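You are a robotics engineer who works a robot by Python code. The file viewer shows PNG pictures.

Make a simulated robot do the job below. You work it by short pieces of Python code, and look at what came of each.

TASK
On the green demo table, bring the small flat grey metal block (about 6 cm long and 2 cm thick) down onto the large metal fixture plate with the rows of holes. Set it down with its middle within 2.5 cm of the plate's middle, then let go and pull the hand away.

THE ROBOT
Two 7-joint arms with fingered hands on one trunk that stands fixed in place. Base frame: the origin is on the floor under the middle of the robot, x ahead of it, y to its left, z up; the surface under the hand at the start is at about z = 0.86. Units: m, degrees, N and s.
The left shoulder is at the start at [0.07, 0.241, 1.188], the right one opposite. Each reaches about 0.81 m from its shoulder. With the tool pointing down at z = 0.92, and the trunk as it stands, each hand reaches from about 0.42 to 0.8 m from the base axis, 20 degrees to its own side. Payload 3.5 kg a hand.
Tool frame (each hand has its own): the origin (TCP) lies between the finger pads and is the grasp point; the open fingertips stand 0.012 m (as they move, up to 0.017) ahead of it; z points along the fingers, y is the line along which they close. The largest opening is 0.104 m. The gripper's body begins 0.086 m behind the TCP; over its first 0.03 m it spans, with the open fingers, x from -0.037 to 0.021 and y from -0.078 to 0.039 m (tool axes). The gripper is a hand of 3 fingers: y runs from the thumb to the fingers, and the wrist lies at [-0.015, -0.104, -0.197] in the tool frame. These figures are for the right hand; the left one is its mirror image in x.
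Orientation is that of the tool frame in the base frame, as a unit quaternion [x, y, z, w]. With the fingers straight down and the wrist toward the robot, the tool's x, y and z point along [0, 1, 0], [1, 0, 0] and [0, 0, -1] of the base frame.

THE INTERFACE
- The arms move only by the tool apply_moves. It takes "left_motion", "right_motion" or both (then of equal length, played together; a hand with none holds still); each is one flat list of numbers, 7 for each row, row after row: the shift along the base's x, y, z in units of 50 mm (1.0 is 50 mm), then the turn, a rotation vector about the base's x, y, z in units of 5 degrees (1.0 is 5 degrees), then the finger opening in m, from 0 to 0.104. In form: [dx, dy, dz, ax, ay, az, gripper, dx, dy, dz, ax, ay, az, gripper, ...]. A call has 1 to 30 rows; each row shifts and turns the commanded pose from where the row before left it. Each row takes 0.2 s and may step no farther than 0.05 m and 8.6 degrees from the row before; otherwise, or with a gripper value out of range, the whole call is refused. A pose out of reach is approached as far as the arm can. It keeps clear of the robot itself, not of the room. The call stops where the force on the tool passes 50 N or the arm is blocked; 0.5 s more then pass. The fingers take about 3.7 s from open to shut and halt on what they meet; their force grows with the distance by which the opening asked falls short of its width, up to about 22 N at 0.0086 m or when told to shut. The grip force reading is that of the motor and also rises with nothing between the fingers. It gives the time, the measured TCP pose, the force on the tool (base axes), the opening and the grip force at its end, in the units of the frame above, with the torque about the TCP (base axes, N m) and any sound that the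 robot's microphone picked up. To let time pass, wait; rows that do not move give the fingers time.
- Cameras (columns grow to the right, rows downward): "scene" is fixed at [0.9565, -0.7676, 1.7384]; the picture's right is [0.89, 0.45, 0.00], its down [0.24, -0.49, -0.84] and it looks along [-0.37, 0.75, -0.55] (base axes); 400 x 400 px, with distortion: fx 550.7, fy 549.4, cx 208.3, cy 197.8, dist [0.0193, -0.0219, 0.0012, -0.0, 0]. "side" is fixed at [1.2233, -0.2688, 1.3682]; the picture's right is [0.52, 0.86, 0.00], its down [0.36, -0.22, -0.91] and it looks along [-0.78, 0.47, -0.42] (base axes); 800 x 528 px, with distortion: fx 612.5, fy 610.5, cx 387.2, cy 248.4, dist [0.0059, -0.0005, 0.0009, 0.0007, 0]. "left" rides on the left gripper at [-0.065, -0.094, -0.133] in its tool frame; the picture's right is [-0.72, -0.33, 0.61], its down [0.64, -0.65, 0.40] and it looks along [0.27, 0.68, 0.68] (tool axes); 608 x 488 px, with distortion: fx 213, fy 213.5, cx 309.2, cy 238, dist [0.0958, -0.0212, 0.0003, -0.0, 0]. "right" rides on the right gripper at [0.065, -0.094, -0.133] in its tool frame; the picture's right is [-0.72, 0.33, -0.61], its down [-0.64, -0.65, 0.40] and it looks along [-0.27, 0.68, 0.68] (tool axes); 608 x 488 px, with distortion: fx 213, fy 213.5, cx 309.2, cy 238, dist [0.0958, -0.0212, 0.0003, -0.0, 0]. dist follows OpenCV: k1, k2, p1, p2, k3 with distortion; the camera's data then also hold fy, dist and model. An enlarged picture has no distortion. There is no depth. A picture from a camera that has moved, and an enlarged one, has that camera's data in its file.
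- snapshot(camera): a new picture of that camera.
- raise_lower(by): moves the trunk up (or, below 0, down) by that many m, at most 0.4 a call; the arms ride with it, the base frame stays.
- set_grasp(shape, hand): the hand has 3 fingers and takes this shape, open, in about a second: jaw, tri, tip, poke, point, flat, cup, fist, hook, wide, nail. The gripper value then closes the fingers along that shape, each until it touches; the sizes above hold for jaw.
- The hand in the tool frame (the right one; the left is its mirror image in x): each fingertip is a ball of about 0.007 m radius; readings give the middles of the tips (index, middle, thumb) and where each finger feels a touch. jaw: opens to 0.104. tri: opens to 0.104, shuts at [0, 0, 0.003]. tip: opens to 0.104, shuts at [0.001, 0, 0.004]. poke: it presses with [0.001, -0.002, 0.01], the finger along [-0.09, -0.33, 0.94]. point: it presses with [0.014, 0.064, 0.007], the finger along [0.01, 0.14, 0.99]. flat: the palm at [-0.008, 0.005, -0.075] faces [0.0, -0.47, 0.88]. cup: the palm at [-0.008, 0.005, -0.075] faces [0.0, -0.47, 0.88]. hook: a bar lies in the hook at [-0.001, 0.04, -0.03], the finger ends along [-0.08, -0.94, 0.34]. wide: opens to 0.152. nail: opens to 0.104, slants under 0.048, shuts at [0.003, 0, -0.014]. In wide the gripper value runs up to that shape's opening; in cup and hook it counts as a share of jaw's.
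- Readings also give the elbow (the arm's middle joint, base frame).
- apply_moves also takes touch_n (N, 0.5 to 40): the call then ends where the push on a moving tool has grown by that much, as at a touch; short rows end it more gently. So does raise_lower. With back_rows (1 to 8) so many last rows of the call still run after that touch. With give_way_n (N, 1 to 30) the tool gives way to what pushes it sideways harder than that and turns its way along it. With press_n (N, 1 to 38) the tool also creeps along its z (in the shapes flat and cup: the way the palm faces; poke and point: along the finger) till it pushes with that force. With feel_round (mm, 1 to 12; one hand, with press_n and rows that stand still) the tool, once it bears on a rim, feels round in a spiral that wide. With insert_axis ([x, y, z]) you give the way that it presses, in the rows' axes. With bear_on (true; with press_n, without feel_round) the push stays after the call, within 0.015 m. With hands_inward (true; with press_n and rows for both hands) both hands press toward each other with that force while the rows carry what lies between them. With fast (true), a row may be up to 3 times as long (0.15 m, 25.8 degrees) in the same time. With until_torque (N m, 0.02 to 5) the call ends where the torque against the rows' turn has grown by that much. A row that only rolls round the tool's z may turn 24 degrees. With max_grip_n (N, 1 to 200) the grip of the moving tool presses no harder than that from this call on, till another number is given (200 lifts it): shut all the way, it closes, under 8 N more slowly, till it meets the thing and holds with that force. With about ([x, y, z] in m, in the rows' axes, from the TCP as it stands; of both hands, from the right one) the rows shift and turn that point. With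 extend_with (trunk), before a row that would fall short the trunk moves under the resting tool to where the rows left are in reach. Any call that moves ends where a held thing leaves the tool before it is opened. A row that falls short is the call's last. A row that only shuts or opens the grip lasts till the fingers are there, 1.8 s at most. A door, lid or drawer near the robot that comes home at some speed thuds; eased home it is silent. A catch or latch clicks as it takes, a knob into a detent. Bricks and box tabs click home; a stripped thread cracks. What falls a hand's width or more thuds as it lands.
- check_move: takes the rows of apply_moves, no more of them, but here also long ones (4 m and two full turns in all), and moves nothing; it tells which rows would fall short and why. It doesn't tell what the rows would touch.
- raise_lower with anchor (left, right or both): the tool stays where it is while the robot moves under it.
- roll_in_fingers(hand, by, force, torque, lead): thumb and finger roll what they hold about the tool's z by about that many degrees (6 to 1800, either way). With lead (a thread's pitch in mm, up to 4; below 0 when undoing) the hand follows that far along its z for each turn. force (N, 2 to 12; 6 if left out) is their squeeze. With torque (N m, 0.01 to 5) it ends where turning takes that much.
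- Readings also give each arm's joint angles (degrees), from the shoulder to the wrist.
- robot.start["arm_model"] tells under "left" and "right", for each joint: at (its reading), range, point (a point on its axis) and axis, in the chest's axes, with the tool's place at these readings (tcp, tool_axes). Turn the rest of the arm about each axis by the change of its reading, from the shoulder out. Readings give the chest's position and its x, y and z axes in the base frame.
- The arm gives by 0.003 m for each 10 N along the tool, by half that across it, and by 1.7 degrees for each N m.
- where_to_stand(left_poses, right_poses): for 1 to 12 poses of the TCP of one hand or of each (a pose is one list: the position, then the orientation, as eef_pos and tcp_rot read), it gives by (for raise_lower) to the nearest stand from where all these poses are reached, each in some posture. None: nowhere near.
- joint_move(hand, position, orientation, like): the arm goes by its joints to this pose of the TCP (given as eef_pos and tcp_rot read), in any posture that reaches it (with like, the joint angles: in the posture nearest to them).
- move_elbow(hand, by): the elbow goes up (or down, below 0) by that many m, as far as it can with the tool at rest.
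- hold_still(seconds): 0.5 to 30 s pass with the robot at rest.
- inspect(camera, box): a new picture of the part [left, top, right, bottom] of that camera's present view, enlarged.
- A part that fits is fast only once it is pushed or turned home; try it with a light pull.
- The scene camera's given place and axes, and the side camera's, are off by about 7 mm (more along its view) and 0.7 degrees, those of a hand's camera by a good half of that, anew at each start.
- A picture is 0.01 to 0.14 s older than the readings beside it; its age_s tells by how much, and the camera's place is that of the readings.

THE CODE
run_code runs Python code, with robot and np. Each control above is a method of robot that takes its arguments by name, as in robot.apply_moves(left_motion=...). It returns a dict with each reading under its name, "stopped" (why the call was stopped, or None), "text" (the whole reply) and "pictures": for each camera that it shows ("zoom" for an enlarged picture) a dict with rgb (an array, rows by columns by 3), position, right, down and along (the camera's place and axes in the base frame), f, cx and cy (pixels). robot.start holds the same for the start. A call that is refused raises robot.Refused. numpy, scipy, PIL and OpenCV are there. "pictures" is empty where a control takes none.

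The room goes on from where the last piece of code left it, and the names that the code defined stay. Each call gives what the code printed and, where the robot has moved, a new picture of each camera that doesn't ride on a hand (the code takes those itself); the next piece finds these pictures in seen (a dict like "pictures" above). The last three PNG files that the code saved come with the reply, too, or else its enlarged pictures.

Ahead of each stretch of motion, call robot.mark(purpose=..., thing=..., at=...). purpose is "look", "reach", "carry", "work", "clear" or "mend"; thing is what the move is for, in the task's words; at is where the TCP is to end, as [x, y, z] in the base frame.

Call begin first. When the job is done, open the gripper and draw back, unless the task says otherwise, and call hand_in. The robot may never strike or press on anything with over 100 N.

Request:
begin()

```text
The code runs in /workdir/runs/start0.
clock: 0.0
left_eef_pos: [0.3474, 0.4488, 1.1864]
left_tcp_rot: [0.707, 0.707, 0.0, 0.0]
left_ft_force: [0.0, -0.1, -0.3]
left_wrist_torque: [0.03, 0.0, -0.02]
left_width: 0.1036
left_grasp_force: 0.0
left_shape: jaw
left_fingertips: [[-0.0056, 0.0583, 0.0025], [0.0107, 0.059, 0.0037], [0.0003, -0.0593, 0.0021]]
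left_joint angles: [17.2, 79.9, 45.2, 119.3, 90.3, -109.1, 23.1]
left_elbow: [0.0964, 0.5411, 1.156]
right_eef_pos: [0.4033, 0.0768, 1.2139]
right_tcp_rot: [0.707, 0.708, 0.0, -0.001]
right_ft_force: [-0.2, -0.2, -0.5]
right_wrist_torque: [0.01, 0.02, 0.02]
right_width: 0.1035
right_grasp_force: 0.0
right_shape: jaw
right_fingertips: [[0.0059, 0.0579, 0.0025], [-0.0112, 0.0589, 0.0041], [0.0001, -0.0596, 0.002]]
right_joint angles: [126.9, -1.1, -73.8, 93.5, -97.5, 106.7, -87.6]
right_elbow: [0.3286, -0.2068, 1.3392]
trunk travel left (down, up): [-0.285, 0.469]
chest position: [0.0506, -0.0001, 1.1915]
chest axes: [[0.9902, 0.0, -0.1397], [0.0, 1.0, 0.0], [0.1397, 0.0, 0.9902]]
at 0 s; pictures: scene, side
```

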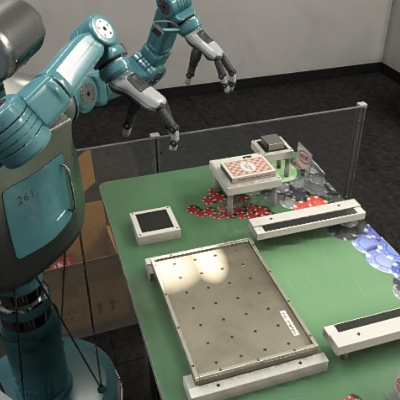

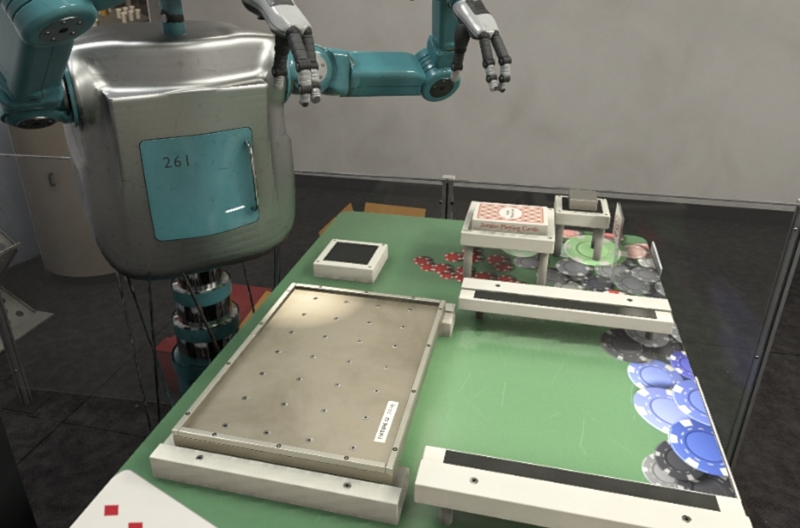

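```python
print(robot.start.keys())
for k,p in robot.start['pictures'].items():
    print(k,{a:b for a,b in p.items() if a!='rgb'})
print(robot.start['arm_model'])
z1=robot.inspect(camera='side',box=[520,160,660,280])
z2=robot.inspect(camera='scene',box=[235,115,325,205])
z3=robot.inspect(camera='side',box=[130,250,480,528])
for z in (z1,z2,z3):
    print(z['text']); print({a:(b if a!='rgb' else b.shape) for a,b in z['pictures']['zoom'].items()})
```

```text
dict_keys(['stopped', 'text', 'clock', 'left_eef_pos', 'left_tcp_rot', 'left_ft_force', 'left_wrist_torque', 'left_width', 'left_grasp_force', 'left_shape', 'left_fingertips', 'left_joint angles', 'left_elbow', 'right_eef_pos', 'right_tcp_rot', 'right_ft_force', 'right_wrist_torque', 'right_width', 'right_grasp_force', 'right_shape', 'right_fingertips', 'right_joint angles', 'right_elbow', 'trunk travel left (down, up)', 'chest position', 'chest axes', 'pictures', 'arm_model'])
scene {'position': array([ 0.9565, -0.7676,  1.7384]), 'right': array([0.8945, 0.4471, 0.    ]), 'down': array([ 0.2448, -0.4898, -0.8368]), 'along': array([-0.3741,  0.7485, -0.5476]), 'f': 550.7, 'cx': 208.3, 'cy': 197.8, 'fy': 549.4, 'dist': array([ 0.0193, -0.0219,  0.0012, -0.    ,  0.    ]), 'model': 'radial', 'age_s': 0.084}
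right {'position': array([0.308 , 0.1413, 1.3472]), 'right': array([ 0.3258, -0.7191,  0.6138]), 'down': array([-0.6535, -0.6405, -0.4035]), 'along': array([ 0.6832, -0.2697, -0.6786]), 'f': 213.0, 'cx': 309.2, 'cy': 238.0, 'fy': 213.5, 'dist': array([ 0.0958, -0.0212,  0.0003, -0.    ,  0.    ]), 'model': 'radial', 'age_s': 0.037}
left {'position': array([0.2522, 0.3844, 1.3185]), 'right': array([-0.3267, -0.7185, -0.6141]), 'down': array([-0.6521,  0.6416, -0.4038]), 'along': array([ 0.6841,  0.2686, -0.6782]), 'f': 213.0, 'cx': 309.2, 'cy': 238.0, 'fy': 213.5, 'dist': array([ 0.0958, -0.0212,  0.0003, -0.    ,  0.    ]), 'model': 'radial', 'age_s': 0.03}
side {'position': array([ 1.2233, -0.2688,  1.3682]), 'right': array([0.5167, 0.8562, 0.    ]), 'down': array([ 0.3565, -0.2152, -0.9092]), 'along': array([-0.7784,  0.4698, -0.4164]), 'f': 612.5, 'cx': 387.2, 'cy': 248.4, 'fy': 610.5, 'dist': array([ 0.0059, -0.0005,  0.0009,  0.0007,  0.    ]), 'model': 'radial', 'age_s': 0.08}
{'left': {'at': [17.17, 79.85, 45.15, 119.26, 90.27, -109.08, 23.13], 'range': [[-66.0, 170.0], [-23.0, 147.0], [-147.0, 147.0], [2.0, 144.0], [-164.0, 164.0], [-115.0, 115.0], [-172.0, 172.0]], 'point': [[0.02, 0.1735, 0.0], [0.02, 0.2405, 0.0], [0.0247, 0.3296, -0.0152], [0.0491, 0.541, -0.0256], [0.0911, 0.5343, 0.0578], [0.1635, 0.4638, 0.2179], [0.2024, 0.4638, 0.179]], 'axis': [[0.0, -1.0, 0.0], [0.9554, 0.0, 0.2952], [-0.052, -0.9844, 0.1683], [0.8823, -0.1242, -0.4539], [-0.3826, 0.3722, -0.8456], [-0.2782, -0.9192, -0.2787], [-0.7075, -0.0001, 0.7067]], 'slides': [False, False, False, False, False, False, False], 'tcp': [0.2945, 0.4488, 0.0371], 'tool_axes': [[0.0006, 1.0, 0.0008], [0.9902, -0.0007, 0.1398], [0.1398, 0.0007, -0.9902]]}, 'right': {'at': [126.85, -1.07, -73.83, 93.54,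 -97.45, 106.66, -87.63], 'range': [[-66.0, 170.0], [-23.0, 147.0], [-147.0, 147.0], [2.0, 144.0], [-164.0, 164.0], [-115.0, 115.0], [-172.0, 172.0]], 'point': [[0.02, -0.1735, 0.0], [0.02, -0.2405, 0.0], [0.0924, -0.2388, 0.0543], [0.2561, -0.2073, 0.1869], [0.2582, -0.1197, 0.2201], [0.2145, 0.0615, 0.2531], [0.2534, 0.0615, 0.2142]], 'axis': [[0.0, -1.0, 0.0], [0.5998, 0.0, -0.8002], [0.8, 0.0188, 0.5996], [-0.5718, -0.2784, 0.7717], [-0.2305, 0.9573, 0.1746], [-0.7065, -0.0413, -0.7065], [0.7071, -0.0003, -0.7071]], 'slides': [False, False, False, False, False, False, False], 'tcp': [0.3454, 0.0765, 0.0723], 'tool_axes': [[0.0003, 1.0, -0.0001], [0.9903, -0.0002, 0.1392], [0.1392, -0.0002, -0.9903]]}}
4.36 times; it has an f, cx and cy of its own
{'position': array([ 1.2233, -0.2688,  1.3682]), 'right': array([0.5167, 0.8562, 0.    ]), 'down': array([ 0.3565, -0.2152, -0.9092]), 'along': array([-0.7784,  0.4698, -0.4164]), 'f': 2672.9, 'cx': -483.6, 'cy': 386.8, 'age_s': 0.08, 'rgb': (525, 800, 3)}
4.43 times; it has an f, cx and cy of its own
{'position': array([ 0.9565, -0.7676,  1.7384]), 'right': array([0.8945, 0.4471, 0.    ]), 'down': array([ 0.2448, -0.4898, -0.8368]), 'along': array([-0.3741,  0.7485, -0.5476]), 'f': 2440.1, 'cx': -117.6, 'cy': 367.9, 'age_s': 0.084, 'rgb': (400, 400, 3)}
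1.89 times; it has an f, cx and cy of its own
{'position': array([ 1.2233, -0.2688,  1.3682]), 'right': array([0.5167, 0.8562, 0.    ]), 'down': array([ 0.3565, -0.2152, -0.9092]), 'along': array([-0.7784,  0.4698, -0.4164]), 'f': 1155.0, 'cx': 554.9, 'cy': -3.0, 'age_s': 0.08, 'rgb': (525, 800, 3)}
at 0 s; pictures: 002_zoom.png, 003_zoom.png, 004_zoom.png
```

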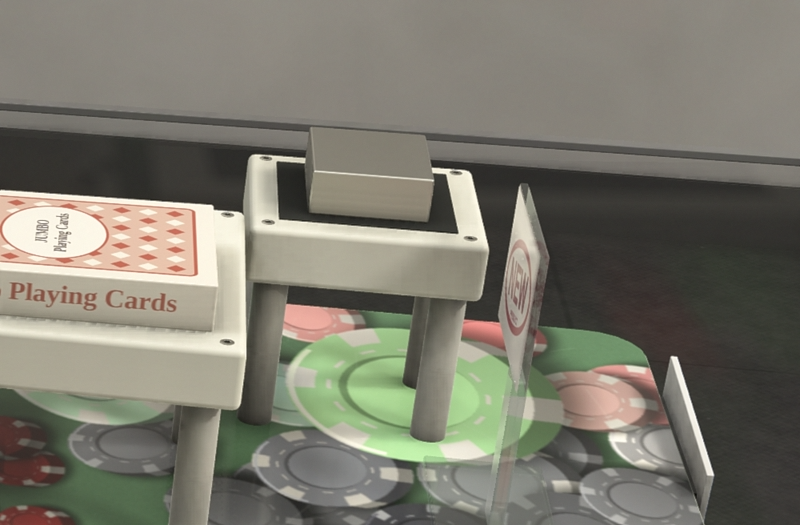

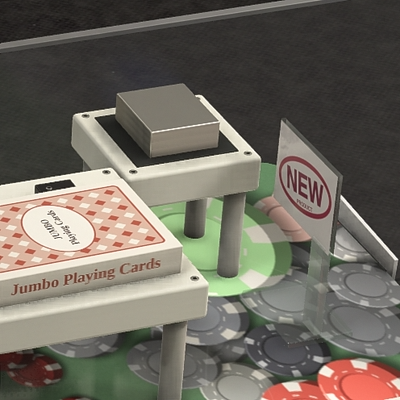

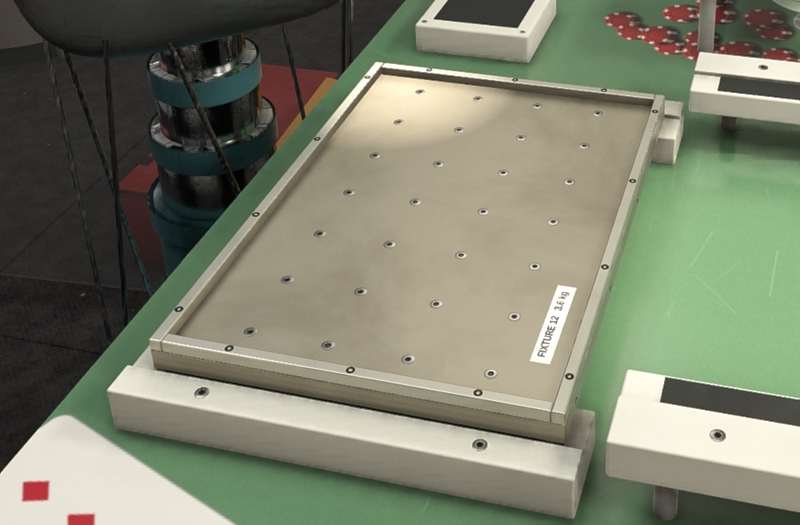

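```python
from PIL import Image
import cv2
Z1,Z2,Z3=[z['pictures']['zoom'] for z in (z1,z2,z3)]
z4=robot.inspect(camera='scene',box=[135,220,335,400]); Z4=z4['pictures']['zoom']
L0=robot.snapshot(camera='left')['pictures']['left']
R0=robot.snapshot(camera='right')['pictures']['right']
Image.fromarray(Z4['rgb']).resize((1000,1000),Image.LANCZOS).save('a.png')
Image.fromarray(L0['rgb']).resize((1216,976),Image.LANCZOS).save('b.png')
Image.fromarray(R0['rgb']).resize((1216,976),Image.LANCZOS).save('c.png')
def ray(p,uv):
    K=np.array([[p['f'],0,p['cx']],[0,p.get('fy',p['f']),p['cy']],[0,0,1.]])
    d=np.array(p.get('dist',np.zeros(5)),float)
    x,y=cv2.undistortPoints(np.array([[uv]],float),K,d)[0,0]
    v=x*p['right']+y*p['down']+p['along']
    return np.array(p['position'],float),v/np.linalg.norm(v)
def tri(*obs):
    A=np.zeros((3,3));b=np.zeros(3);rs=[ray(p,uv) for p,uv in obs]
    for o,v in rs:
        M=np.eye(3)-np.outer(v,v);A+=M;b+=M@o
    X=np.linalg.solve(A,b)
    return X,[float(np.linalg.norm(np.cross(X-o,v))) for o,v in rs]
def onz(p,uv,z):
    o,v=ray(p,uv);return o+v*(z-o[2])/v[2]
def proj(p,X):
    K=np.array([[p['f'],0,p['cx']],[0,p.get('fy',p['f']),p['cy']],[0,0,1.]])
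    d=np.array(p.get('dist',np.zeros(5)),float)
    Rm=np.array([p['right'],p['down'],p['along']])
    Y=(np.atleast_2d(X)-p['position'])@Rm.T
    return cv2.projectPoints(Y,np.zeros(3),np.zeros(3),K,d)[0][:,0]
np.set_printoptions(precision=4,suppress=True)
for a,b in [((310,127),(116,93)),((428,135),(184,83)),((433,179),(219,121)),((312,171),(150,131)),((429,221),(217,147)),((309,212),(150,157)),((265,158),(82,116)),((269,222),(133,171)),((470,238),(246,153))]:
    print(tri((Z1,a),(Z2,b)))
```

```text
(array([0.4317, 0.6307, 0.9806]), [0.007971035716785728, 0.007971035716785953])
(array([0.4672, 0.6667, 0.9805]), [0.00753012080500333, 0.007530120805003736])
(array([0.5083, 0.6236, 0.9808]), [0.0075677247854608965, 0.007567724785460968])
(array([0.4725, 0.5894, 0.9803]), [0.008152710234062038, 0.008152710234061963])
(array([0.5082, 0.6248, 0.9611]), [0.007172601085384152, 0.007172601085384202])
(array([0.4741, 0.5888, 0.9619]), [0.00785358213632854, 0.007853582136328216])
(array([0.4086, 0.6293, 0.9588]), [0.0076218515149406, 0.007621851514940826])
(array([0.4699, 0.5695, 0.9597]), [0.007837386008525732, 0.0078373860085258])
(array([0.5273, 0.629 , 0.959 ]), [0.007330339925949728, 0.007330339925949692])
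at 0 s; pictures: a.png, b.png, c.png
```

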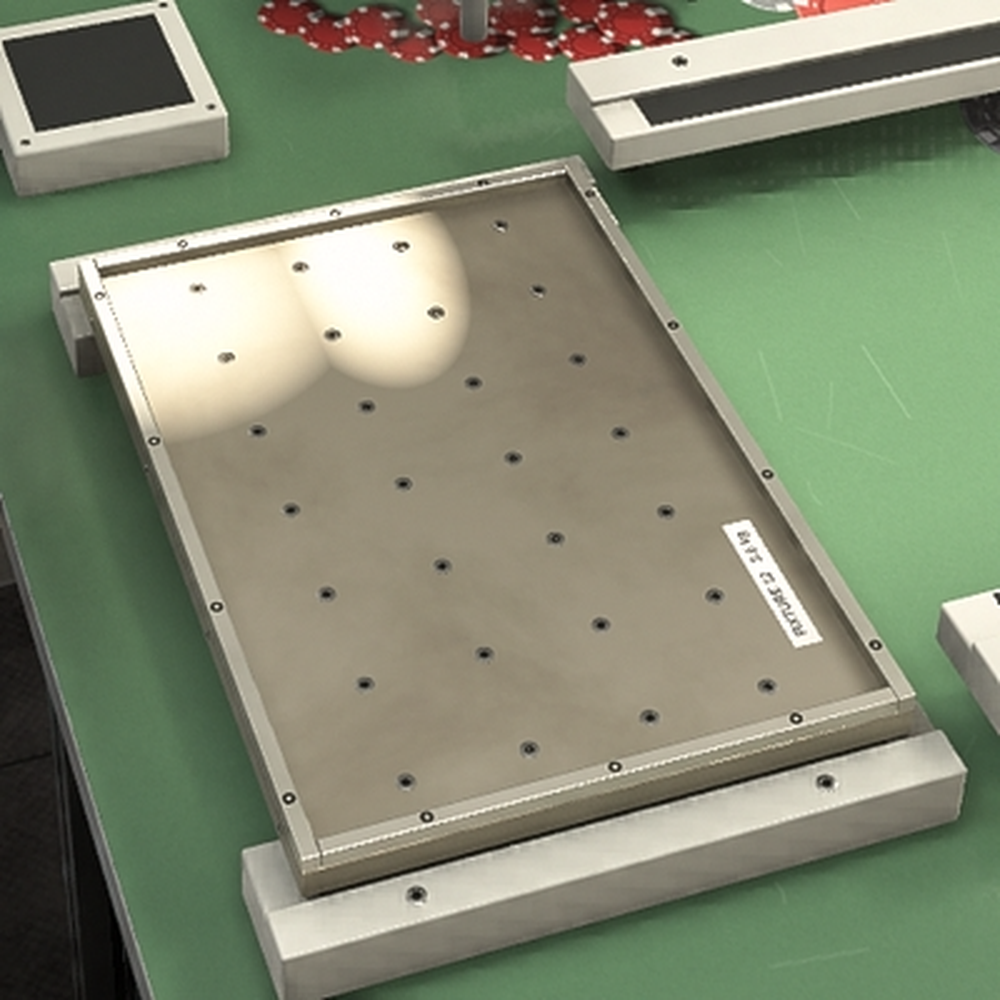

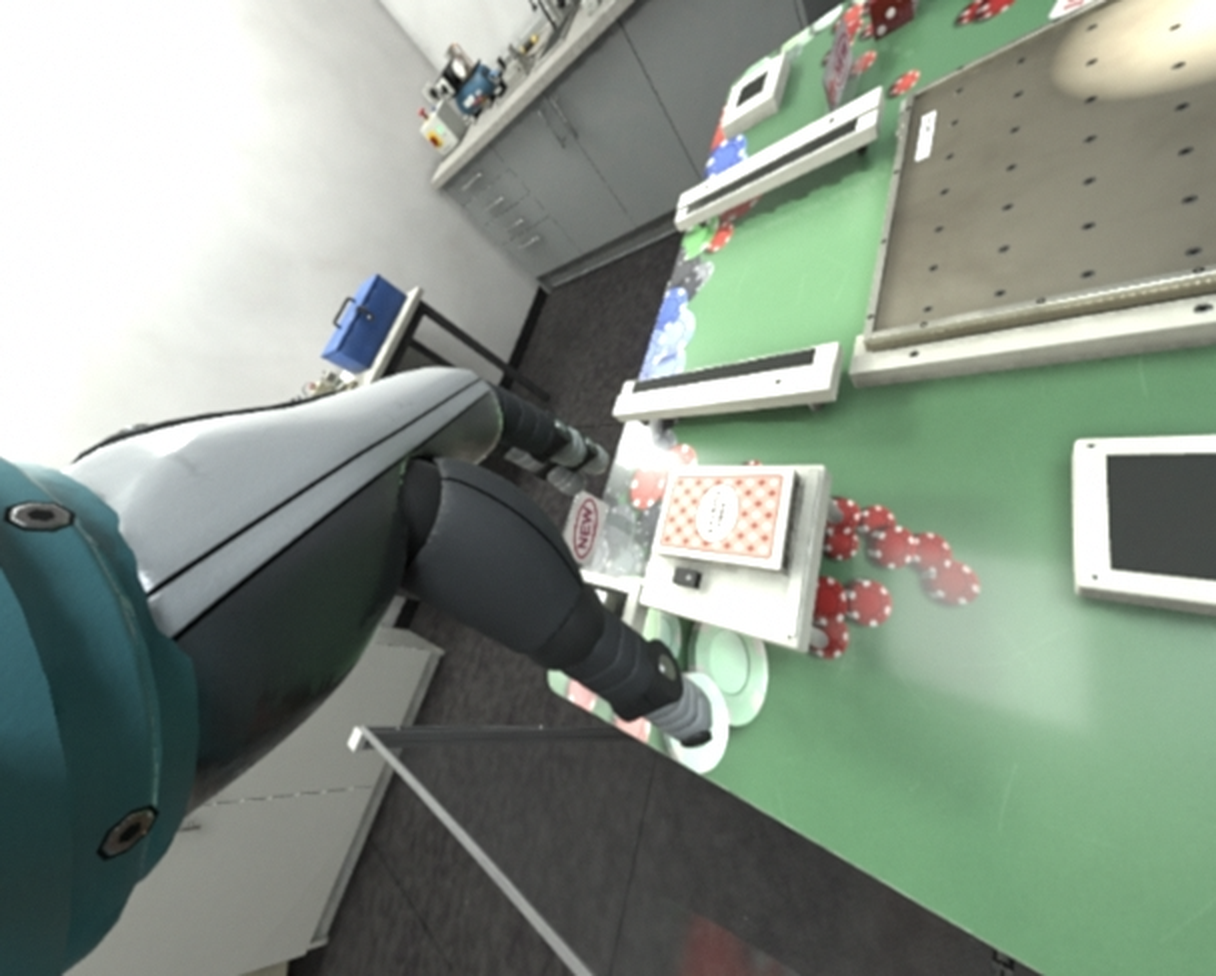

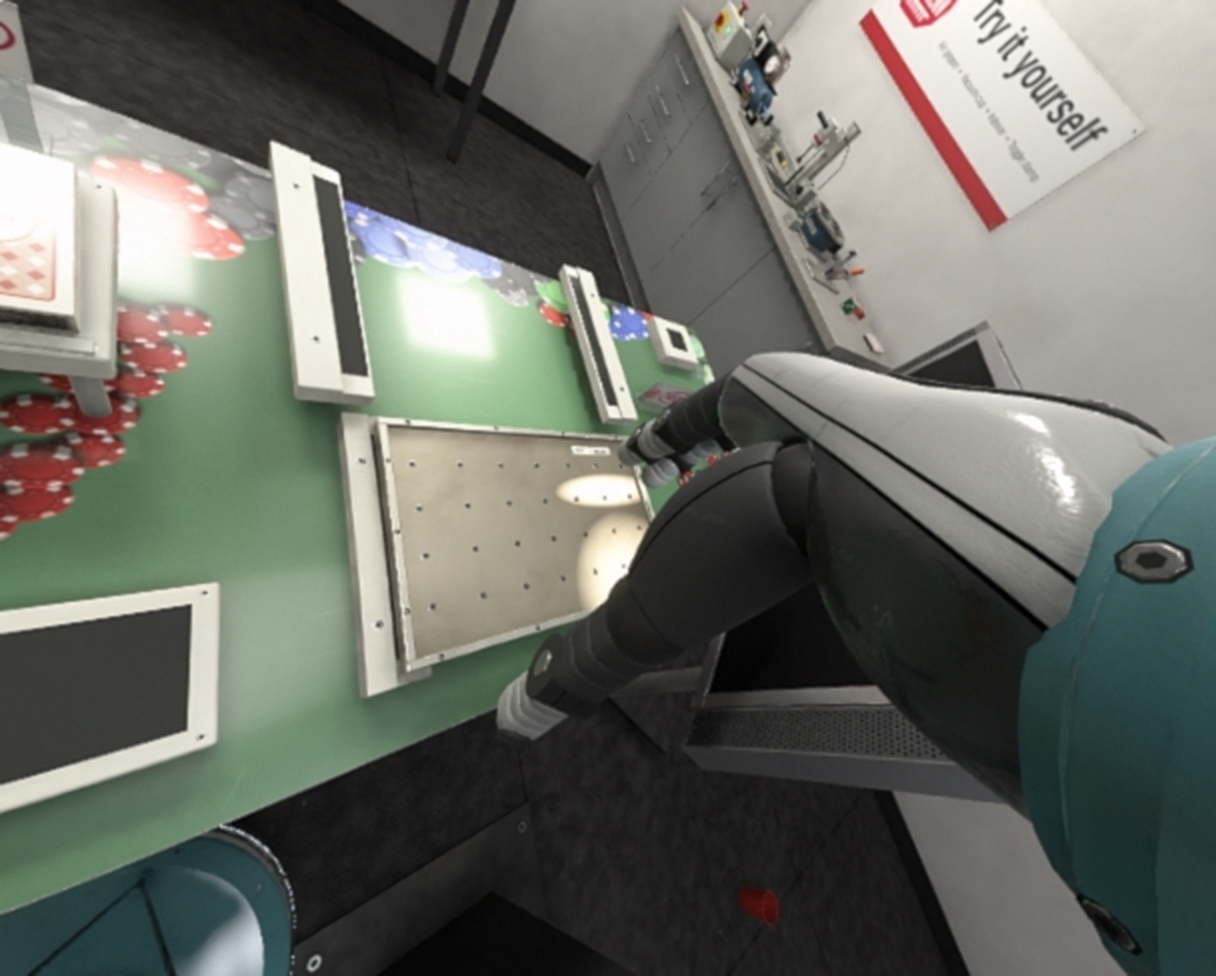

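```python
H3=np.array([[(420,92),(478,98),(538,106),(598,114)],[(398,122),(459,129),(521,137),(584,146)],[(375,156),(438,164),(503,173),(569,182)],[(349,192),(415,202),(483,212),(553,222)],[(320,233),(389,244),(461,255),(535,267)],[(287,280),(360,291),(436,304),(514,317)],[(250,331),(328,345),(408,359),(491,374)]],float)
H4=(np.array([[(197,288),(300,267),(401,246),(501,225)],[(226,357),(332,334),(436,312),(538,290)],[(257,431),(366,406),(473,383),(577,359)],[(291,510),(403,484),(513,458),(620,433)],[(327,594),(442,565),(555,538),(665,512)],[(365,684),(484,654),(601,624),(714,596)],[(406,781),(529,749),(649,717),(766,686)]],float)+.5)/2.5-.5
HP=np.array([[tri((Z3,H3[j,i]),(Z4,H4[j,i]))[0] for i in range(4)] for j in range(7)])
print(HP[[0,3,6]],HP.mean((0,1)),tri((Z3,H3[3,1]),(Z4,H4[3,1]))[1])
ZL1=robot.inspect(camera='left',box=[420,20,608,200])['pictures']['zoom']
ZR1=robot.inspect(camera='right',box=[160,195,330,355])['pictures']['zoom']
ZL2=robot.inspect(camera='left',box=[265,215,425,355])['pictures']['zoom']
print(proj(ZL1,HP.reshape(-1,3)).reshape(7,4,2).round(0).tolist())
print(proj(ZR1,HP.reshape(-1,3)).reshape(7,4,2).round(0).tolist())
```

```text
[[[ 0.4468  0.0734  0.9041]
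  [ 0.4822  0.1088  0.9045]
  [ 0.5168  0.1455  0.9031]
  [ 0.553   0.1802  0.9035]]

 [[ 0.5528 -0.0324  0.9033]
  [ 0.5879  0.003   0.9029]
  [ 0.6233  0.0385  0.9027]
  [ 0.6582  0.0743  0.9023]]

 [[ 0.6589 -0.1385  0.9028]
  [ 0.6939 -0.1028  0.9019]
  [ 0.729  -0.0672  0.9017]
  [ 0.764  -0.0313  0.9009]]] [0.6055 0.0209 0.9029] [0.007329995721234776, 0.007329995721234764]
[[[542.0, 288.0], [407.0, 315.0], [294.0, 341.0], [199.0, 358.0]], [[534.0, 218.0], [405.0, 251.0], [296.0, 278.0], [205.0, 301.0]], [[526.0, 157.0], [403.0, 193.0], [298.0, 224.0], [210.0, 250.0]], [[518.0, 97.0], [400.0, 138.0], [300.0, 172.0], [214.0, 202.0]], [[512.0, 43.0], [399.0, 86.0], [301.0, 124.0], [218.0, 157.0]], [[506.0, -6.0], [397.0, 38.0], [303.0, 78.0], [222.0, 113.0]], [[500.0, -54.0], [395.0, -5.0], [304.0, 36.0], [225.0, 73.0]]]
[[[210.0, 343.0], [198.0, 265.0], [184.0, 193.0], [175.0, 124.0]], [[286.0, 327.0], [272.0, 255.0], [259.0, 188.0], [247.0, 125.0]], [[350.0, 313.0], [336.0, 247.0], [322.0, 184.0], [309.0, 125.0]], [[407.0, 300.0], [392.0, 239.0], [377.0, 180.0], [363.0, 125.0]], [[457.0, 289.0], [442.0, 232.0], [426.0, 177.0], [411.0, 125.0]], [[501.0, 280.0], [486.0, 226.0], [470.0, 174.0], [455.0, 125.0]], [[540.0, 272.0], [524.0, 221.0], [509.0, 172.0], [493.0, 125.0]]]
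at 0 s; pictures: 008_zoom.png, 009_zoom.png, 010_zoom.png
```

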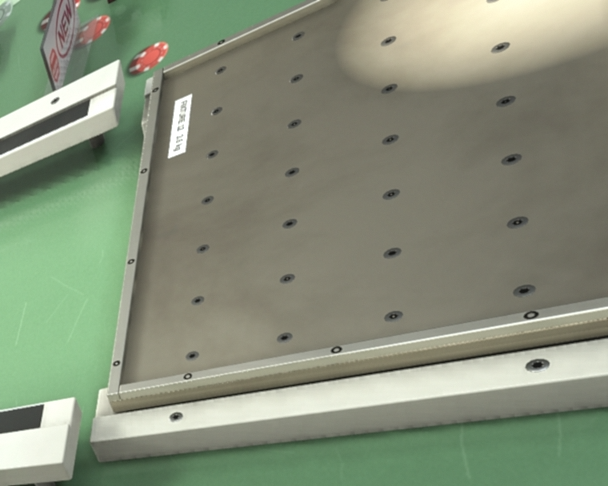

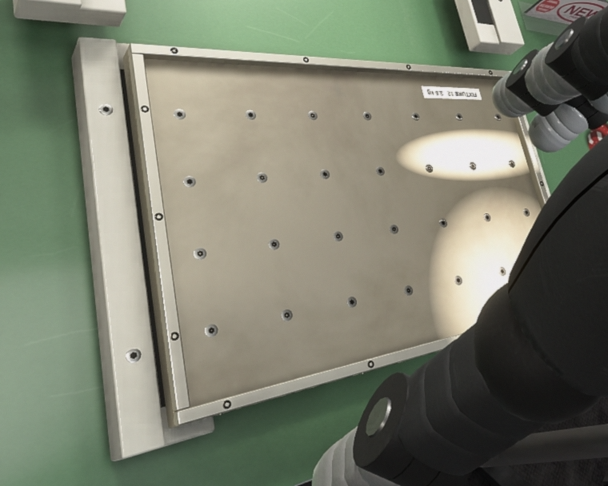

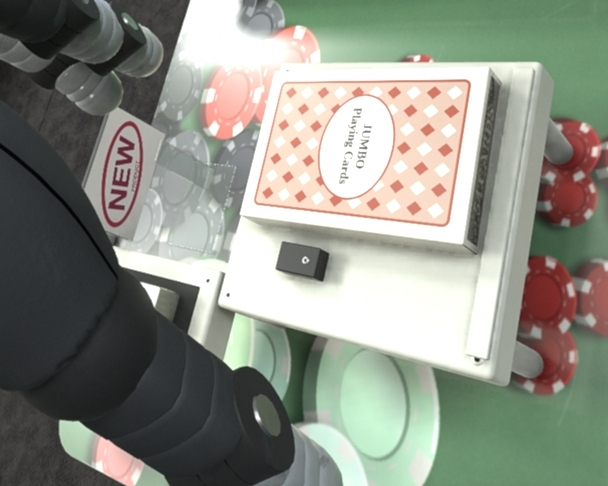

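```python
from scipy.spatial.transform import Rotation as Rot
s=robot.start
def tips(s,h):
    return Rot.from_quat(s[h+'_tcp_rot']).apply(np.array(s[h+'_fingertips']))+np.array(s[h+'_eef_pos'])
ZS1=robot.inspect(camera='side',box=[430,20,540,110])['pictures']['zoom']
ZS2=robot.inspect(camera='side',box=[240,30,350,120])['pictures']['zoom']
ZC1=robot.inspect(camera='scene',box=[110,40,250,165])['pictures']['zoom']
def over(p,X,name,sc=1):
    im=cv2.resize(np.ascontiguousarray(p['rgb']),None,fx=sc,fy=sc,interpolation=cv2.INTER_CUBIC)
    uv=proj(p,X)
    for u in uv:
        u=(u+.5)*sc-.5
        if abs(u).max()<5000: cv2.circle(im,(int(round(u[0])),int(round(u[1]))),3,(255,0,0),-1)
    Image.fromarray(im).save(name);return uv
T=np.vstack([tips(s,'left'),tips(s,'right')])
print(over(ZS1,T,'a.png'),over(ZS2,T,'b.png'),over(ZC1,T,'c.png',2.5))
```

```text
[[ 468.1446  389.988 ]
 [ 511.8213  389.4707]
 [ 242.1929  331.8759]
 [-567.8372  446.8596]
 [-633.3778  462.1058]
 [-785.6968  371.8495]] [[1570.8446  332.088 ]
 [1614.5213  331.5707]
 [1344.8929  273.9759]
 [ 534.8628  388.9596]
 [ 469.3222  404.2058]
 [ 317.0032  313.9495]] [[334.7881 179.472 ]
 [343.0307 174.557 ]
 [222.76   154.7122]
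 [191.6135 335.7086]
 [180.9708 348.4851]
 [ 47.0943 304.2416]]
at 0 s; pictures: a.png, b.png, c.png
```

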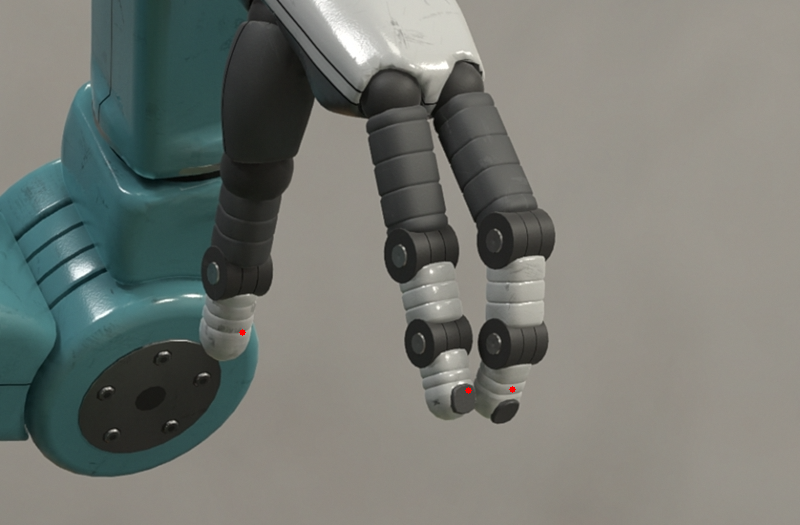

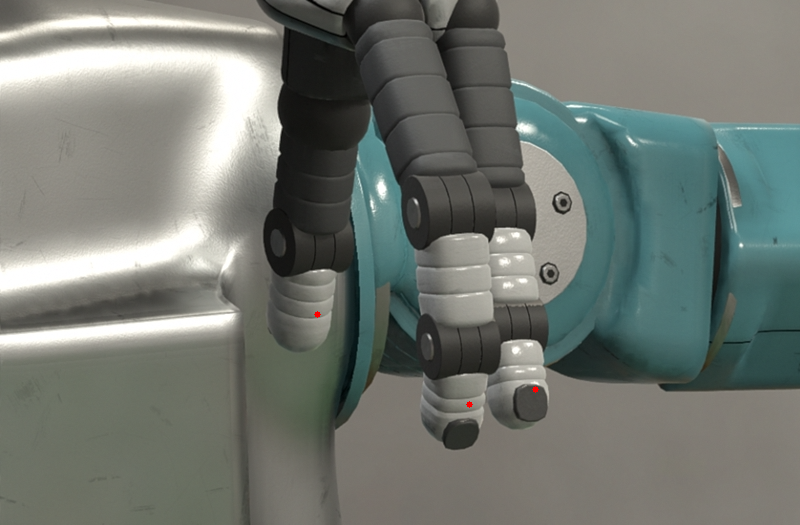

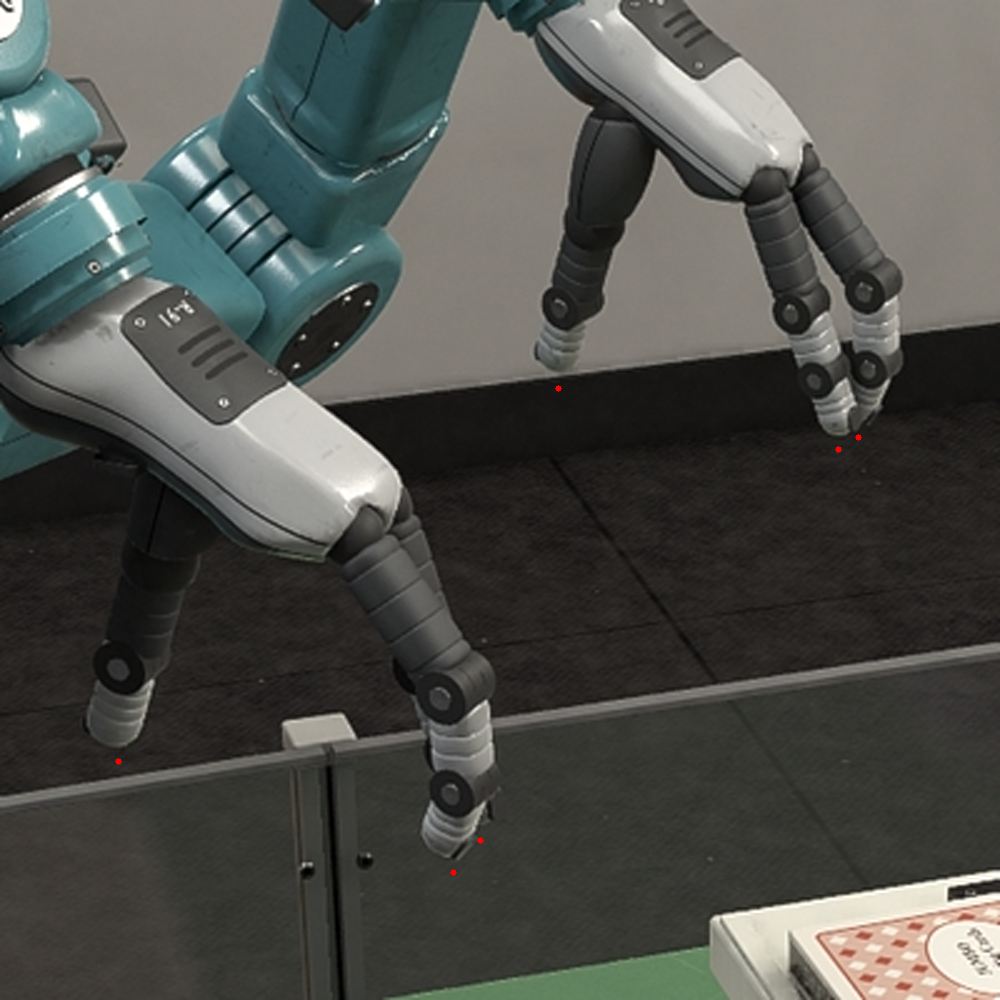

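```python
from scipy.optimize import least_squares
HL=[[(524,290),(394,316),(284,338),(192,355)],[(517,222),(392,253),(287,278),(198,300)],[(511,159),(391,194),(290,223),(203,248)],[(505,101),(390,139),(292,172),(207,200)],[(500,47),(389,88),(294,123),(212,154)],[None,(388,41),(296,78),(216,111)],[None,None,(298,35),(220,70)]]
HR=[[(211,330),(200,253),(189,181),(180,114)],[(287,315),(274,244),(262,177),(251,115)],[(352,301),(338,236),(325,174),(313,115)],[(409,290),(394,229),(380,171),(367,116)],[(458,280),(443,223),(429,168),(416,116)],[(502,271),(487,217),(473,165),(459,117)],[None,(527,212),(512,163),(498,117)]]
obs=[]
for j in range(7):
    for i in range(4):
        n=f'h{j}{i}'
        obs+= [(n,'side',Z3,H3[j,i],1),(n,'scene',Z4,H4[j,i],.7)]
        if HL[j][i]: obs.append((n,'left',ZL1,HL[j][i],1))
        if HR[j][i]: obs.append((n,'right',ZR1,HR[j][i],1))
for n,(a,b) in zip(['b0','b1','b2','b3','b2l','b3l','s0','s3','s2'],[((310,127),(116,93)),((428,135),(184,83)),((433,179),(219,121)),((312,171),(150,131)),((429,221),(217,147)),((309,212),(150,157)),((265,158),(82,116)),((269,222),(133,171)),((470,238),(246,153))]):
    obs+=[(n,'side',Z1,a,1.5),(n,'scene',Z2,b,1.5)]
obs.append(('s3','left',ZL2,(208,281),1.5))
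obs+=[('cs','left',ZL2,(228,295),1.5),('cs','side',Z1,(228,214),1.5),('cs','scene',Z2,(106,172),1.5)]
obs+=[('sg0','side',Z1,(524,184),3),('sg0','scene',Z2,(283,118),3),('sg1','side',Z1,(545,259),3),('sg1','scene',Z2,(339,177),3)]
fixed={f't{i}':T[i] for i in range(6)}
obs+=[('t0','side',ZS1,(449,397),4),('t1','side',ZS1,(497,399),4),('t2','side',ZS1,(224,338),4),('t3','side',ZS2,(518,402),4),('t4','side',ZS2,(450,420),4),('t5','side',ZS2,(299,326),4)]
for n,uv in [('t0',(835,417)),('t1',(860,408)),('t2',(556,352)),('t4',(446,834)),('t5',(111,724))]:
    obs.append((n,'scene',ZC1,(np.array(uv)+.5)/2.5-.5,2))
cams=['scene','side','left','right']
def corr(p,d):
    Rm=np.array([p['right'],p['down'],p['along']]).T
    q=dict(p);q['position']=p['position']+Rm@d[:3]
    R2=Rm@Rot.from_rotvec(d[3:]).as_matrix()
    q['right'],q['down'],q['along']=R2.T
    return q
def BA(obs):
    names=sorted({o[0] for o in obs}-set(fixed))
    X0=np.array([tri(*[(o[2],o[3]) for o in obs if o[0]==n])[0] for n in names])
    sig=np.array([[.005,.005,.008]+[np.radians(.5)]*3]*2+[[.003,.003,.004]+[np.radians(.3)]*3]*2)
    groups={}
    for o in obs: groups.setdefault(id(o[2]),[]).append(o)
    def res(x):
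        D=x[:24].reshape(4,6);P=dict(zip(names,x[24:].reshape(-1,3)));P.update(fixed)
        r=[(D/sig).ravel()]
        for g in groups.values():
            q=corr(g[0][2],D[cams.index(g[0][1])])
            r.append(((proj(q,np.array([P[o[0]] for o in g]))-np.array([o[3] for o in g]))/np.array([o[4] for o in g])[:,None]).ravel())
        hz=np.array([P[n][2] for n in names if n[0]=='h']);r.append((hz-hz.mean())/.001)
        return np.concatenate(r)
    so=least_squares(res,np.r_[np.zeros(24),X0.ravel()],x_scale=.01)
    print('rms',np.sqrt((so.fun**2).mean()),'max',abs(so.fun).max())
    return dict(zip(cams,so.x[:24].reshape(4,6))),dict(zip(names,so.x[24:].reshape(-1,3)))
D,P=BA(obs)
for c in cams: print(c,D[c][:3],np.degrees(D[c][3:]))
for n in P:
    if n[0]!='h': print(n,P[n])
PC=np.mean([P[n] for n in P if n[0]=='h'],0);print('plate',PC)
B=np.array([P[f'b{i}'] for i in range(4)]);print('block',B.mean(0))
for i in range(4):
    e=B[(i+1)%4]-B[i];print(np.linalg.norm(e),np.degrees(np.arctan2(e[1],e[0])))
cs=lambda p:corr(p,D['side']);cc=lambda p:corr(p,D['scene']);cl=lambda p:corr(p,D['left'])
cor=[tri((cs(Z3),a),(cc(Z4),np.array(b)/2.5))[0] for a,b in [((375,62),(79,260)),((664,95),(577,156)),((565,416),(916,695)),((150,340),(302,858))]]
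print(np.array(cor),np.mean(cor,0))
S0=s['pictures']['side'];C0=s['pictures']['scene']
print('guard post',tri((cc(C0),(361,104)),(cl(L0),(179,369))),tri((cc(C0),(154,135)),(cs(S0),(448,178))))
```

```text
rms 0.2661642377134859 max 0.9888191938272713
scene [0.0026 0.0034 0.0001] [-0.3249 -0.0313 -0.2721]
side [-0.0013 -0.0049  0.0016] [-0.0976  0.3358  0.1095]
left [ 0.0013 -0.0012 -0.0018] [-0.0663  0.135  -0.1252]
right [0.002  0.003  0.0027] [-0.296  -0.0885 -0.1596]
b0 [0.4371 0.6273 0.9781]
b1 [0.4728 0.6628 0.9784]
b2 [0.514  0.619  0.9792]
b2l [0.5139 0.6205 0.9596]
b3 [0.478  0.5854 0.9782]
b3l [0.4797 0.585  0.9599]
cs [0.4596 0.5574 0.9577]
s0 [0.414  0.6264 0.9562]
s2 [0.533  0.6243 0.9576]
s3 [0.4752 0.566  0.9576]
sg0 [0.556  0.623  0.9895]
sg1 [0.6124 0.5674 0.9874]
plate [0.6102 0.0187 0.9032]
block [0.4755 0.6236 0.9785]
0.050380848433975715 44.867076474299765
0.06008898227946947 -46.77169542372701
0.04920578200309359 -136.96180611476112
0.05849131454191911 134.36879159976755
[[ 0.3989  0.0554  0.9116]
 [ 0.575   0.2299  0.9136]
 [ 0.8236 -0.0189  0.91  ]
 [ 0.6475 -0.1936  0.9099]] [0.6112 0.0182 0.9113]
guard post (array([0.6169, 1.1677, 0.9041]), [0.001303836157964566, 0.0013038361579647282]) (array([0.0641, 0.6158, 0.899 ]), [0.0006533408495699884, 0.0006533408495697694])
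at 0 s; pictures: none, as the robot has not moved
```

```python
R_down=Rot.from_matrix(np.array([[0,1,0],[1,0,0],[0,0,-1.]]).T)
def Ryaw(a): return Rot.from_euler('z',a,degrees=True)*R_down
def rows(p0,r0,poses):
    out=[];p=np.array(p0,float);r=r0
    for q,rq,g in poses:
        out+=list((np.array(q)-p)/.05)+list((rq*r.inv()).as_rotvec(degrees=True)/5)+[g]
        p=np.array(q,float);r=rq
    return [float(v) for v in out]
pL=np.array(s['left_eef_pos']);rL=Rot.from_quat(s['left_tcp_rot'])
pR=np.array(s['right_eef_pos']);rR=Rot.from_quat(s['right_tcp_rot'])
for yaw in (44.5,0,-20,-45.5):
    way=[((.4755,.6236,1.04),Ryaw(44.5),.08),((.4755,.6236,.976),Ryaw(44.5),.08),((.4755,.6236,1.06),Ryaw(44.5),.05),((.56,.3,1.06),Ryaw((44.5+yaw)/2),.05),((.61,.019,.97),Ryaw(yaw),.05),((.61,.019,.92),Ryaw(yaw),.05),((.61,.019,1.05),Ryaw(yaw),.08)]
    print(yaw,robot.check_move(left_motion=rows(pL,rL,way))['text'])
    wr=[((.40,-.2,1.21),rR,.104)]*7
    print('  right aside:',robot.check_move(left_motion=rows(pL,rL,way),right_motion=rows(pR,rR,wr))['text'])
print('cards top',tri((cl(ZL2),(241,215)),(cs(Z1),(213,206))),tri((cl(ZL2),(275,70)),(cs(Z1),(217,287))))
print('rail',tri((cs(Z3),(763,67)),(cc(Z4),(680/2.5,61/2.5))))
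```

```text
44.5 left hand would fall short: row 5, 6, 7 (row 5: joint 1, 2 at its end (1 is at the shoulder); short by 0.211 m and 0.0 degrees; another posture of the arm reaches the last pose; with extend_with the robot looks for a place from which the rows are in reach)
left fingertips at the last pose, as now bent (base frame): [[0.655, 0.055, 1.047], [0.644, 0.068, 1.046], [0.568, -0.022, 1.048]]
  right aside: left hand would fall short: row 5, 6, 7 (row 5: joint 1, 2 at its end (1 is at the shoulder); short by 0.211 m and 0.0 degrees; another posture of the arm reaches the last pose; with extend_with the robot looks for a place from which the rows are in reach)
left fingertips at the last pose, as now bent (base frame): [[0.655, 0.055, 1.047], [0.644, 0.068, 1.046], [0.568, -0.022, 1.048]]
right fingertips at the last pose, as now bent (base frame): [[0.457, -0.194, 1.207], [0.458, -0.211, 1.206], [0.34, -0.2, 1.208]]
0 left hand would fall short: row 5, 6, 7 (row 5: joint 1, 2 at its end (1 is at the shoulder); short by 0.145 m and 10.0 degrees; the last pose is in reach with the trunk moved by 0.05 m; with extend_with the robot looks for a place from which the rows are in reach)
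left fingertips at the last pose, as now bent (base frame): [[0.668, 0.013, 1.047], [0.669, 0.03, 1.046], [0.551, 0.019, 1.048]]
  right aside: left hand would fall short: row 5, 6, 7 (row 5: joint 1, 2 at its end (1 is at the shoulder); short by 0.145 m and 10.0 degrees; the last pose is in reach with the trunk moved by 0.05 m; with extend_with the robot looks for a place from which the rows are in reach)
left fingertips at the last pose, as now bent (base frame): [[0.668, 0.013, 1.047], [0.669, 0.03, 1.046], [0.551, 0.019, 1.048]]
right fingertips at the last pose, as now bent (base frame): [[0.457, -0.194, 1.207], [0.458, -0.211, 1.206], [0.34, -0.2, 1.208]]
-20 left hand would fall short: row 5, 6, 7 (row 5: joint 1, 2 at its end (1 is at the shoulder); short by 0.118 m and 13.0 degrees; the last pose is in reach with the trunk moved by -0.05 m; with extend_with the robot looks for a place from which the rows are in reach)
left fingertips at the last pose, as now bent (base frame): [[0.662, -0.007, 1.047], [0.669, 0.009, 1.046], [0.554, 0.039, 1.048]]
  right aside: left hand would fall short: row 5, 6, 7 (row 5: joint 1, 2 at its end (1 is at the shoulder); short by 0.118 m and 13.0 degrees; the last pose is in reach with the trunk moved by -0.05 m; with extend_with the robot looks for a place from which the rows are in reach)
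left fingertips at the last pose, as now bent (base frame): [[0.662, -0.007, 1.047], [0.669, 0.009, 1.046], [0.554, 0.039, 1.048]]
right fingertips at the last pose, as now bent (base frame): [[0.457, -0.194, 1.207], [0.458, -0.211, 1.206], [0.34, -0.2, 1.208]]
-45.5 left hand would fall short: row 5, 6, 7 (row 5: joint 1, 2 at its end (1 is at the shoulder); short by 0.096 m and 15.0 degrees; another posture of the arm reaches the last pose; with extend_with the robot looks for a place from which the rows are in reach)
left fingertips at the last pose, as now bent (base frame): [[0.646, -0.027, 1.047], [0.659, -0.015, 1.046], [0.568, 0.061, 1.048]]
  right aside: left hand would fall short: row 5, 6, 7 (row 5: joint 1, 2 at its end (1 is at the shoulder); short by 0.096 m and 15.0 degrees; another posture of the arm reaches the last pose; with extend_with the robot looks for a place from which the rows are in reach)
left fingertips at the last pose, as now bent (base frame): [[0.646, -0.027, 1.047], [0.659, -0.015, 1.046], [0.568, 0.061, 1.048]]
right fingertips at the last pose, as now bent (base frame): [[0.457, -0.194, 1.207], [0.458, -0.211, 1.206], [0.34, -0.2, 1.208]]
cards top (array([0.4841, 0.5212, 0.9765]), [0.00023778770674062356, 0.00023778770674063543]) (array([0.5491, 0.4593, 0.9769]), [0.00026273508828012003, 0.0002627350882799687])
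rail (array([0.5949, 0.3147, 0.9237]), [0.00011005471324340077, 0.0001100547132435327])
at 0 s; pictures: scene, side
```

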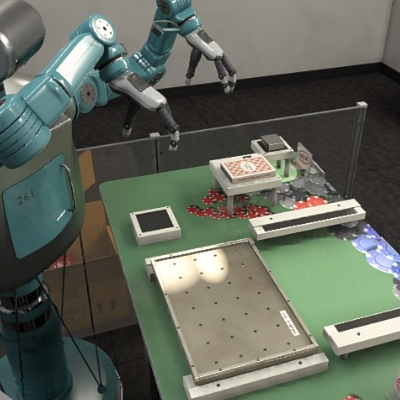

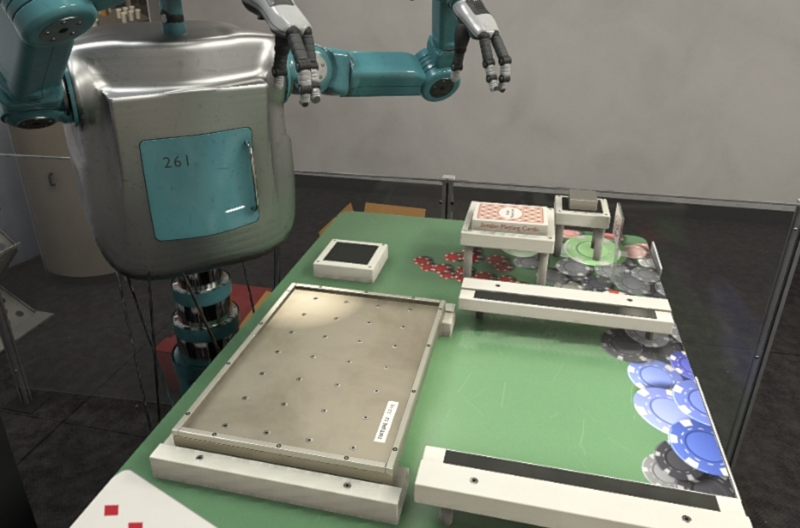

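```python
AM=s['arm_model']
def fk(h,q,st=s):
    m=AM[h];C=np.array(st['chest axes']).T;c=np.array(st['chest position'])
    Rm=np.eye(3);t=np.zeros(3);pts=[]
    for i in range(7):
        p=np.array(m['point'][i]);a=np.array(m['axis'][i]);a=a/np.linalg.norm(a)
        pts.append(Rm@p+t)
        Ri=Rot.from_rotvec(a*np.radians(q[i]-m['at'][i])).as_matrix()
        t=t+Rm@(p-Ri@p);Rm=Rm@Ri
    tcp=Rm@np.array(m['tcp'])+t;Rt=Rm@np.array(m['tool_axes']).T
    return C@tcp+c,C@Rt,np.array(pts)@C.T+c
def ik(h,p,r,q0,st=s):
    lo,hi=np.array(AM[h]['range']).T
    def f(q):
        a,b,_=fk(h,q,st)
        return np.r_[(a-p)*1000,(Rot.from_matrix(b)*r.inv()).as_rotvec(degrees=True)*3,(q-q0)*.003]
    so=least_squares(f,np.clip(q0,lo+.1,hi-.1),bounds=(lo,hi),max_nfev=60)
    return so.x,np.linalg.norm(so.fun[:6])
print(fk('left',s['left_joint angles']));print(fk('right',s['right_joint angles'])[2])
rng=np.random.default_rng(0)
lo,hi=np.array(AM['left']['range']).T
for p,y in [((.4755,.6236,.976),44.5),((.61,.019,.92),-20),((.61,.019,.92),-45)]:
    print(p,y)
    for k in range(9):
        q0=np.array(s['left_joint angles']) if k==0 else rng.uniform(lo,hi)
        q,e=ik('left',np.array(p),Ryaw(y),q0)
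        if e<2 or k==0: print('  ',q.round(0),round(e,1),fk('left',q)[2][[3,5]].ravel())
print(robot.where_to_stand(left_poses=[[.4755,.6236,.976]+list(Ryaw(44.5).as_quat()),[.61,.019,.92]+list(Ryaw(-20).as_quat())])['text'])
print(robot.where_to_stand(left_poses=[[.4755,.6236,.976]+list(Ryaw(44.5).as_quat()),[.61,.019,.92]+list(Ryaw(-45).as_quat())])['text'])
```

```text
(array([0.3472, 0.4486, 1.1876]), array([[ 0.0016,  1.    ,  0.0011],
       [ 1.    , -0.0016,  0.0023],
       [ 0.0023,  0.0011, -1.    ]]), array([[0.0704, 0.1734, 1.1887],
       [0.0704, 0.2404, 1.1887],
       [0.0729, 0.3295, 1.1731],
       [0.0956, 0.5409, 1.1596],
       [0.1487, 0.5341, 1.2364],
       [0.2426, 0.4634, 1.3848],
       [0.2757, 0.4634, 1.3409]]))
[[ 0.0704 -0.1736  1.1887]
 [ 0.0704 -0.2406  1.1887]
 [ 0.1496 -0.2389  1.2324]
 [ 0.3301 -0.2072  1.341 ]
 [ 0.3368 -0.1197  1.3737]
 [ 0.2981  0.0615  1.4125]
 [ 0.3313  0.0615  1.3686]]
(0.4755, 0.6236, 0.976) 44.5
   [ 24.  66.   7.  89.  41. -83.  37.] 0.0 [0.1301 0.517  1.0804 0.3904 0.5611 1.1733]
   [ 144.   27.  141.   89. -114.   -9.  -60.] 0.0 [0.2692 0.3917 1.3602 0.3904 0.5611 1.1733]
   [124.  11. 121.  89. -80. -35. -68.] 0.0 [0.3383 0.32   1.3056 0.3904 0.5611 1.1733]
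   [-31. 147. -33.  89.   7.   4. 172.] 1.4 [0.2435 0.4178 1.363  0.3891 0.5627 1.1729]
   [  22.   76.   -3.   89. -130.   75. -135.] 0.0 [0.1162 0.533  1.1248 0.3904 0.5611 1.1733]
   [ -12.  105.    1.   89. -109.   49. -118.] 0.0 [0.1236 0.5318 1.2526 0.3904 0.5611 1.1733]
   [ 107.   88. -102.   89. -119.   63. -126.] 0.0 [0.1117 0.5406 1.1891 0.3904 0.5611 1.1733]
(0.61, 0.019, 0.92) -20
   [ 67.  10. -55.  79.  33. -77.  32.] 0.0 [0.3369 0.2715 1.0479 0.517  0.0689 1.1173]
   [ 115.    7. -131.   79. -104.   33. -112.] 0.0 [0.365  0.2578 1.2572 0.517  0.0689 1.1173]
   [ 62.   6. -46.  79.  26. -80.  26.] 0.0 [0.3256 0.2514 1.0258 0.517  0.0689 1.1173]
   [ 72.  13. -63.  79.  38. -73.  37.] 0.0 [0.3446 0.2835 1.0671 0.517  0.0689 1.1173]
(0.61, 0.019, 0.92) -45
   [ 77.  17. -69.  73.  62. -61.   7.] 0.0 [0.351  0.302  1.0924 0.5468 0.1035 1.1173]
   [ 66.  10. -48.  73.  48. -72.  -2.] 0.0 [0.3355 0.2724 1.0455 0.5468 0.1035 1.1173]
   [ 68.  12. -53.  73.  52. -69.   0.] 0.0 [0.3396 0.2813 1.0557 0.5468 0.1035 1.1173]
   [ 119.    3. -147.   73.  -32.   14.  167.] 0.0 [0.3604 0.2387 1.2765 0.5467 0.1035 1.1173]
   [  91.   19.  -92.   73. -103.   47. -167.] 0.0 [0.3625 0.3115 1.1511 0.5467 0.1035 1.1173]
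   [  80.   18.  -73.   73. -115.   58. -172.] 0.0 [0.3536 0.3056 1.1028 0.5467 0.1035 1.1173]
   [ 55.  -6. -19.  73.  25. -84. -19.] 0.0 [0.3087 0.1999 1.0061 0.5468 0.1035 1.1173]
by: -0.2
by: -0.1
at 0 s; pictures: scene, side
```

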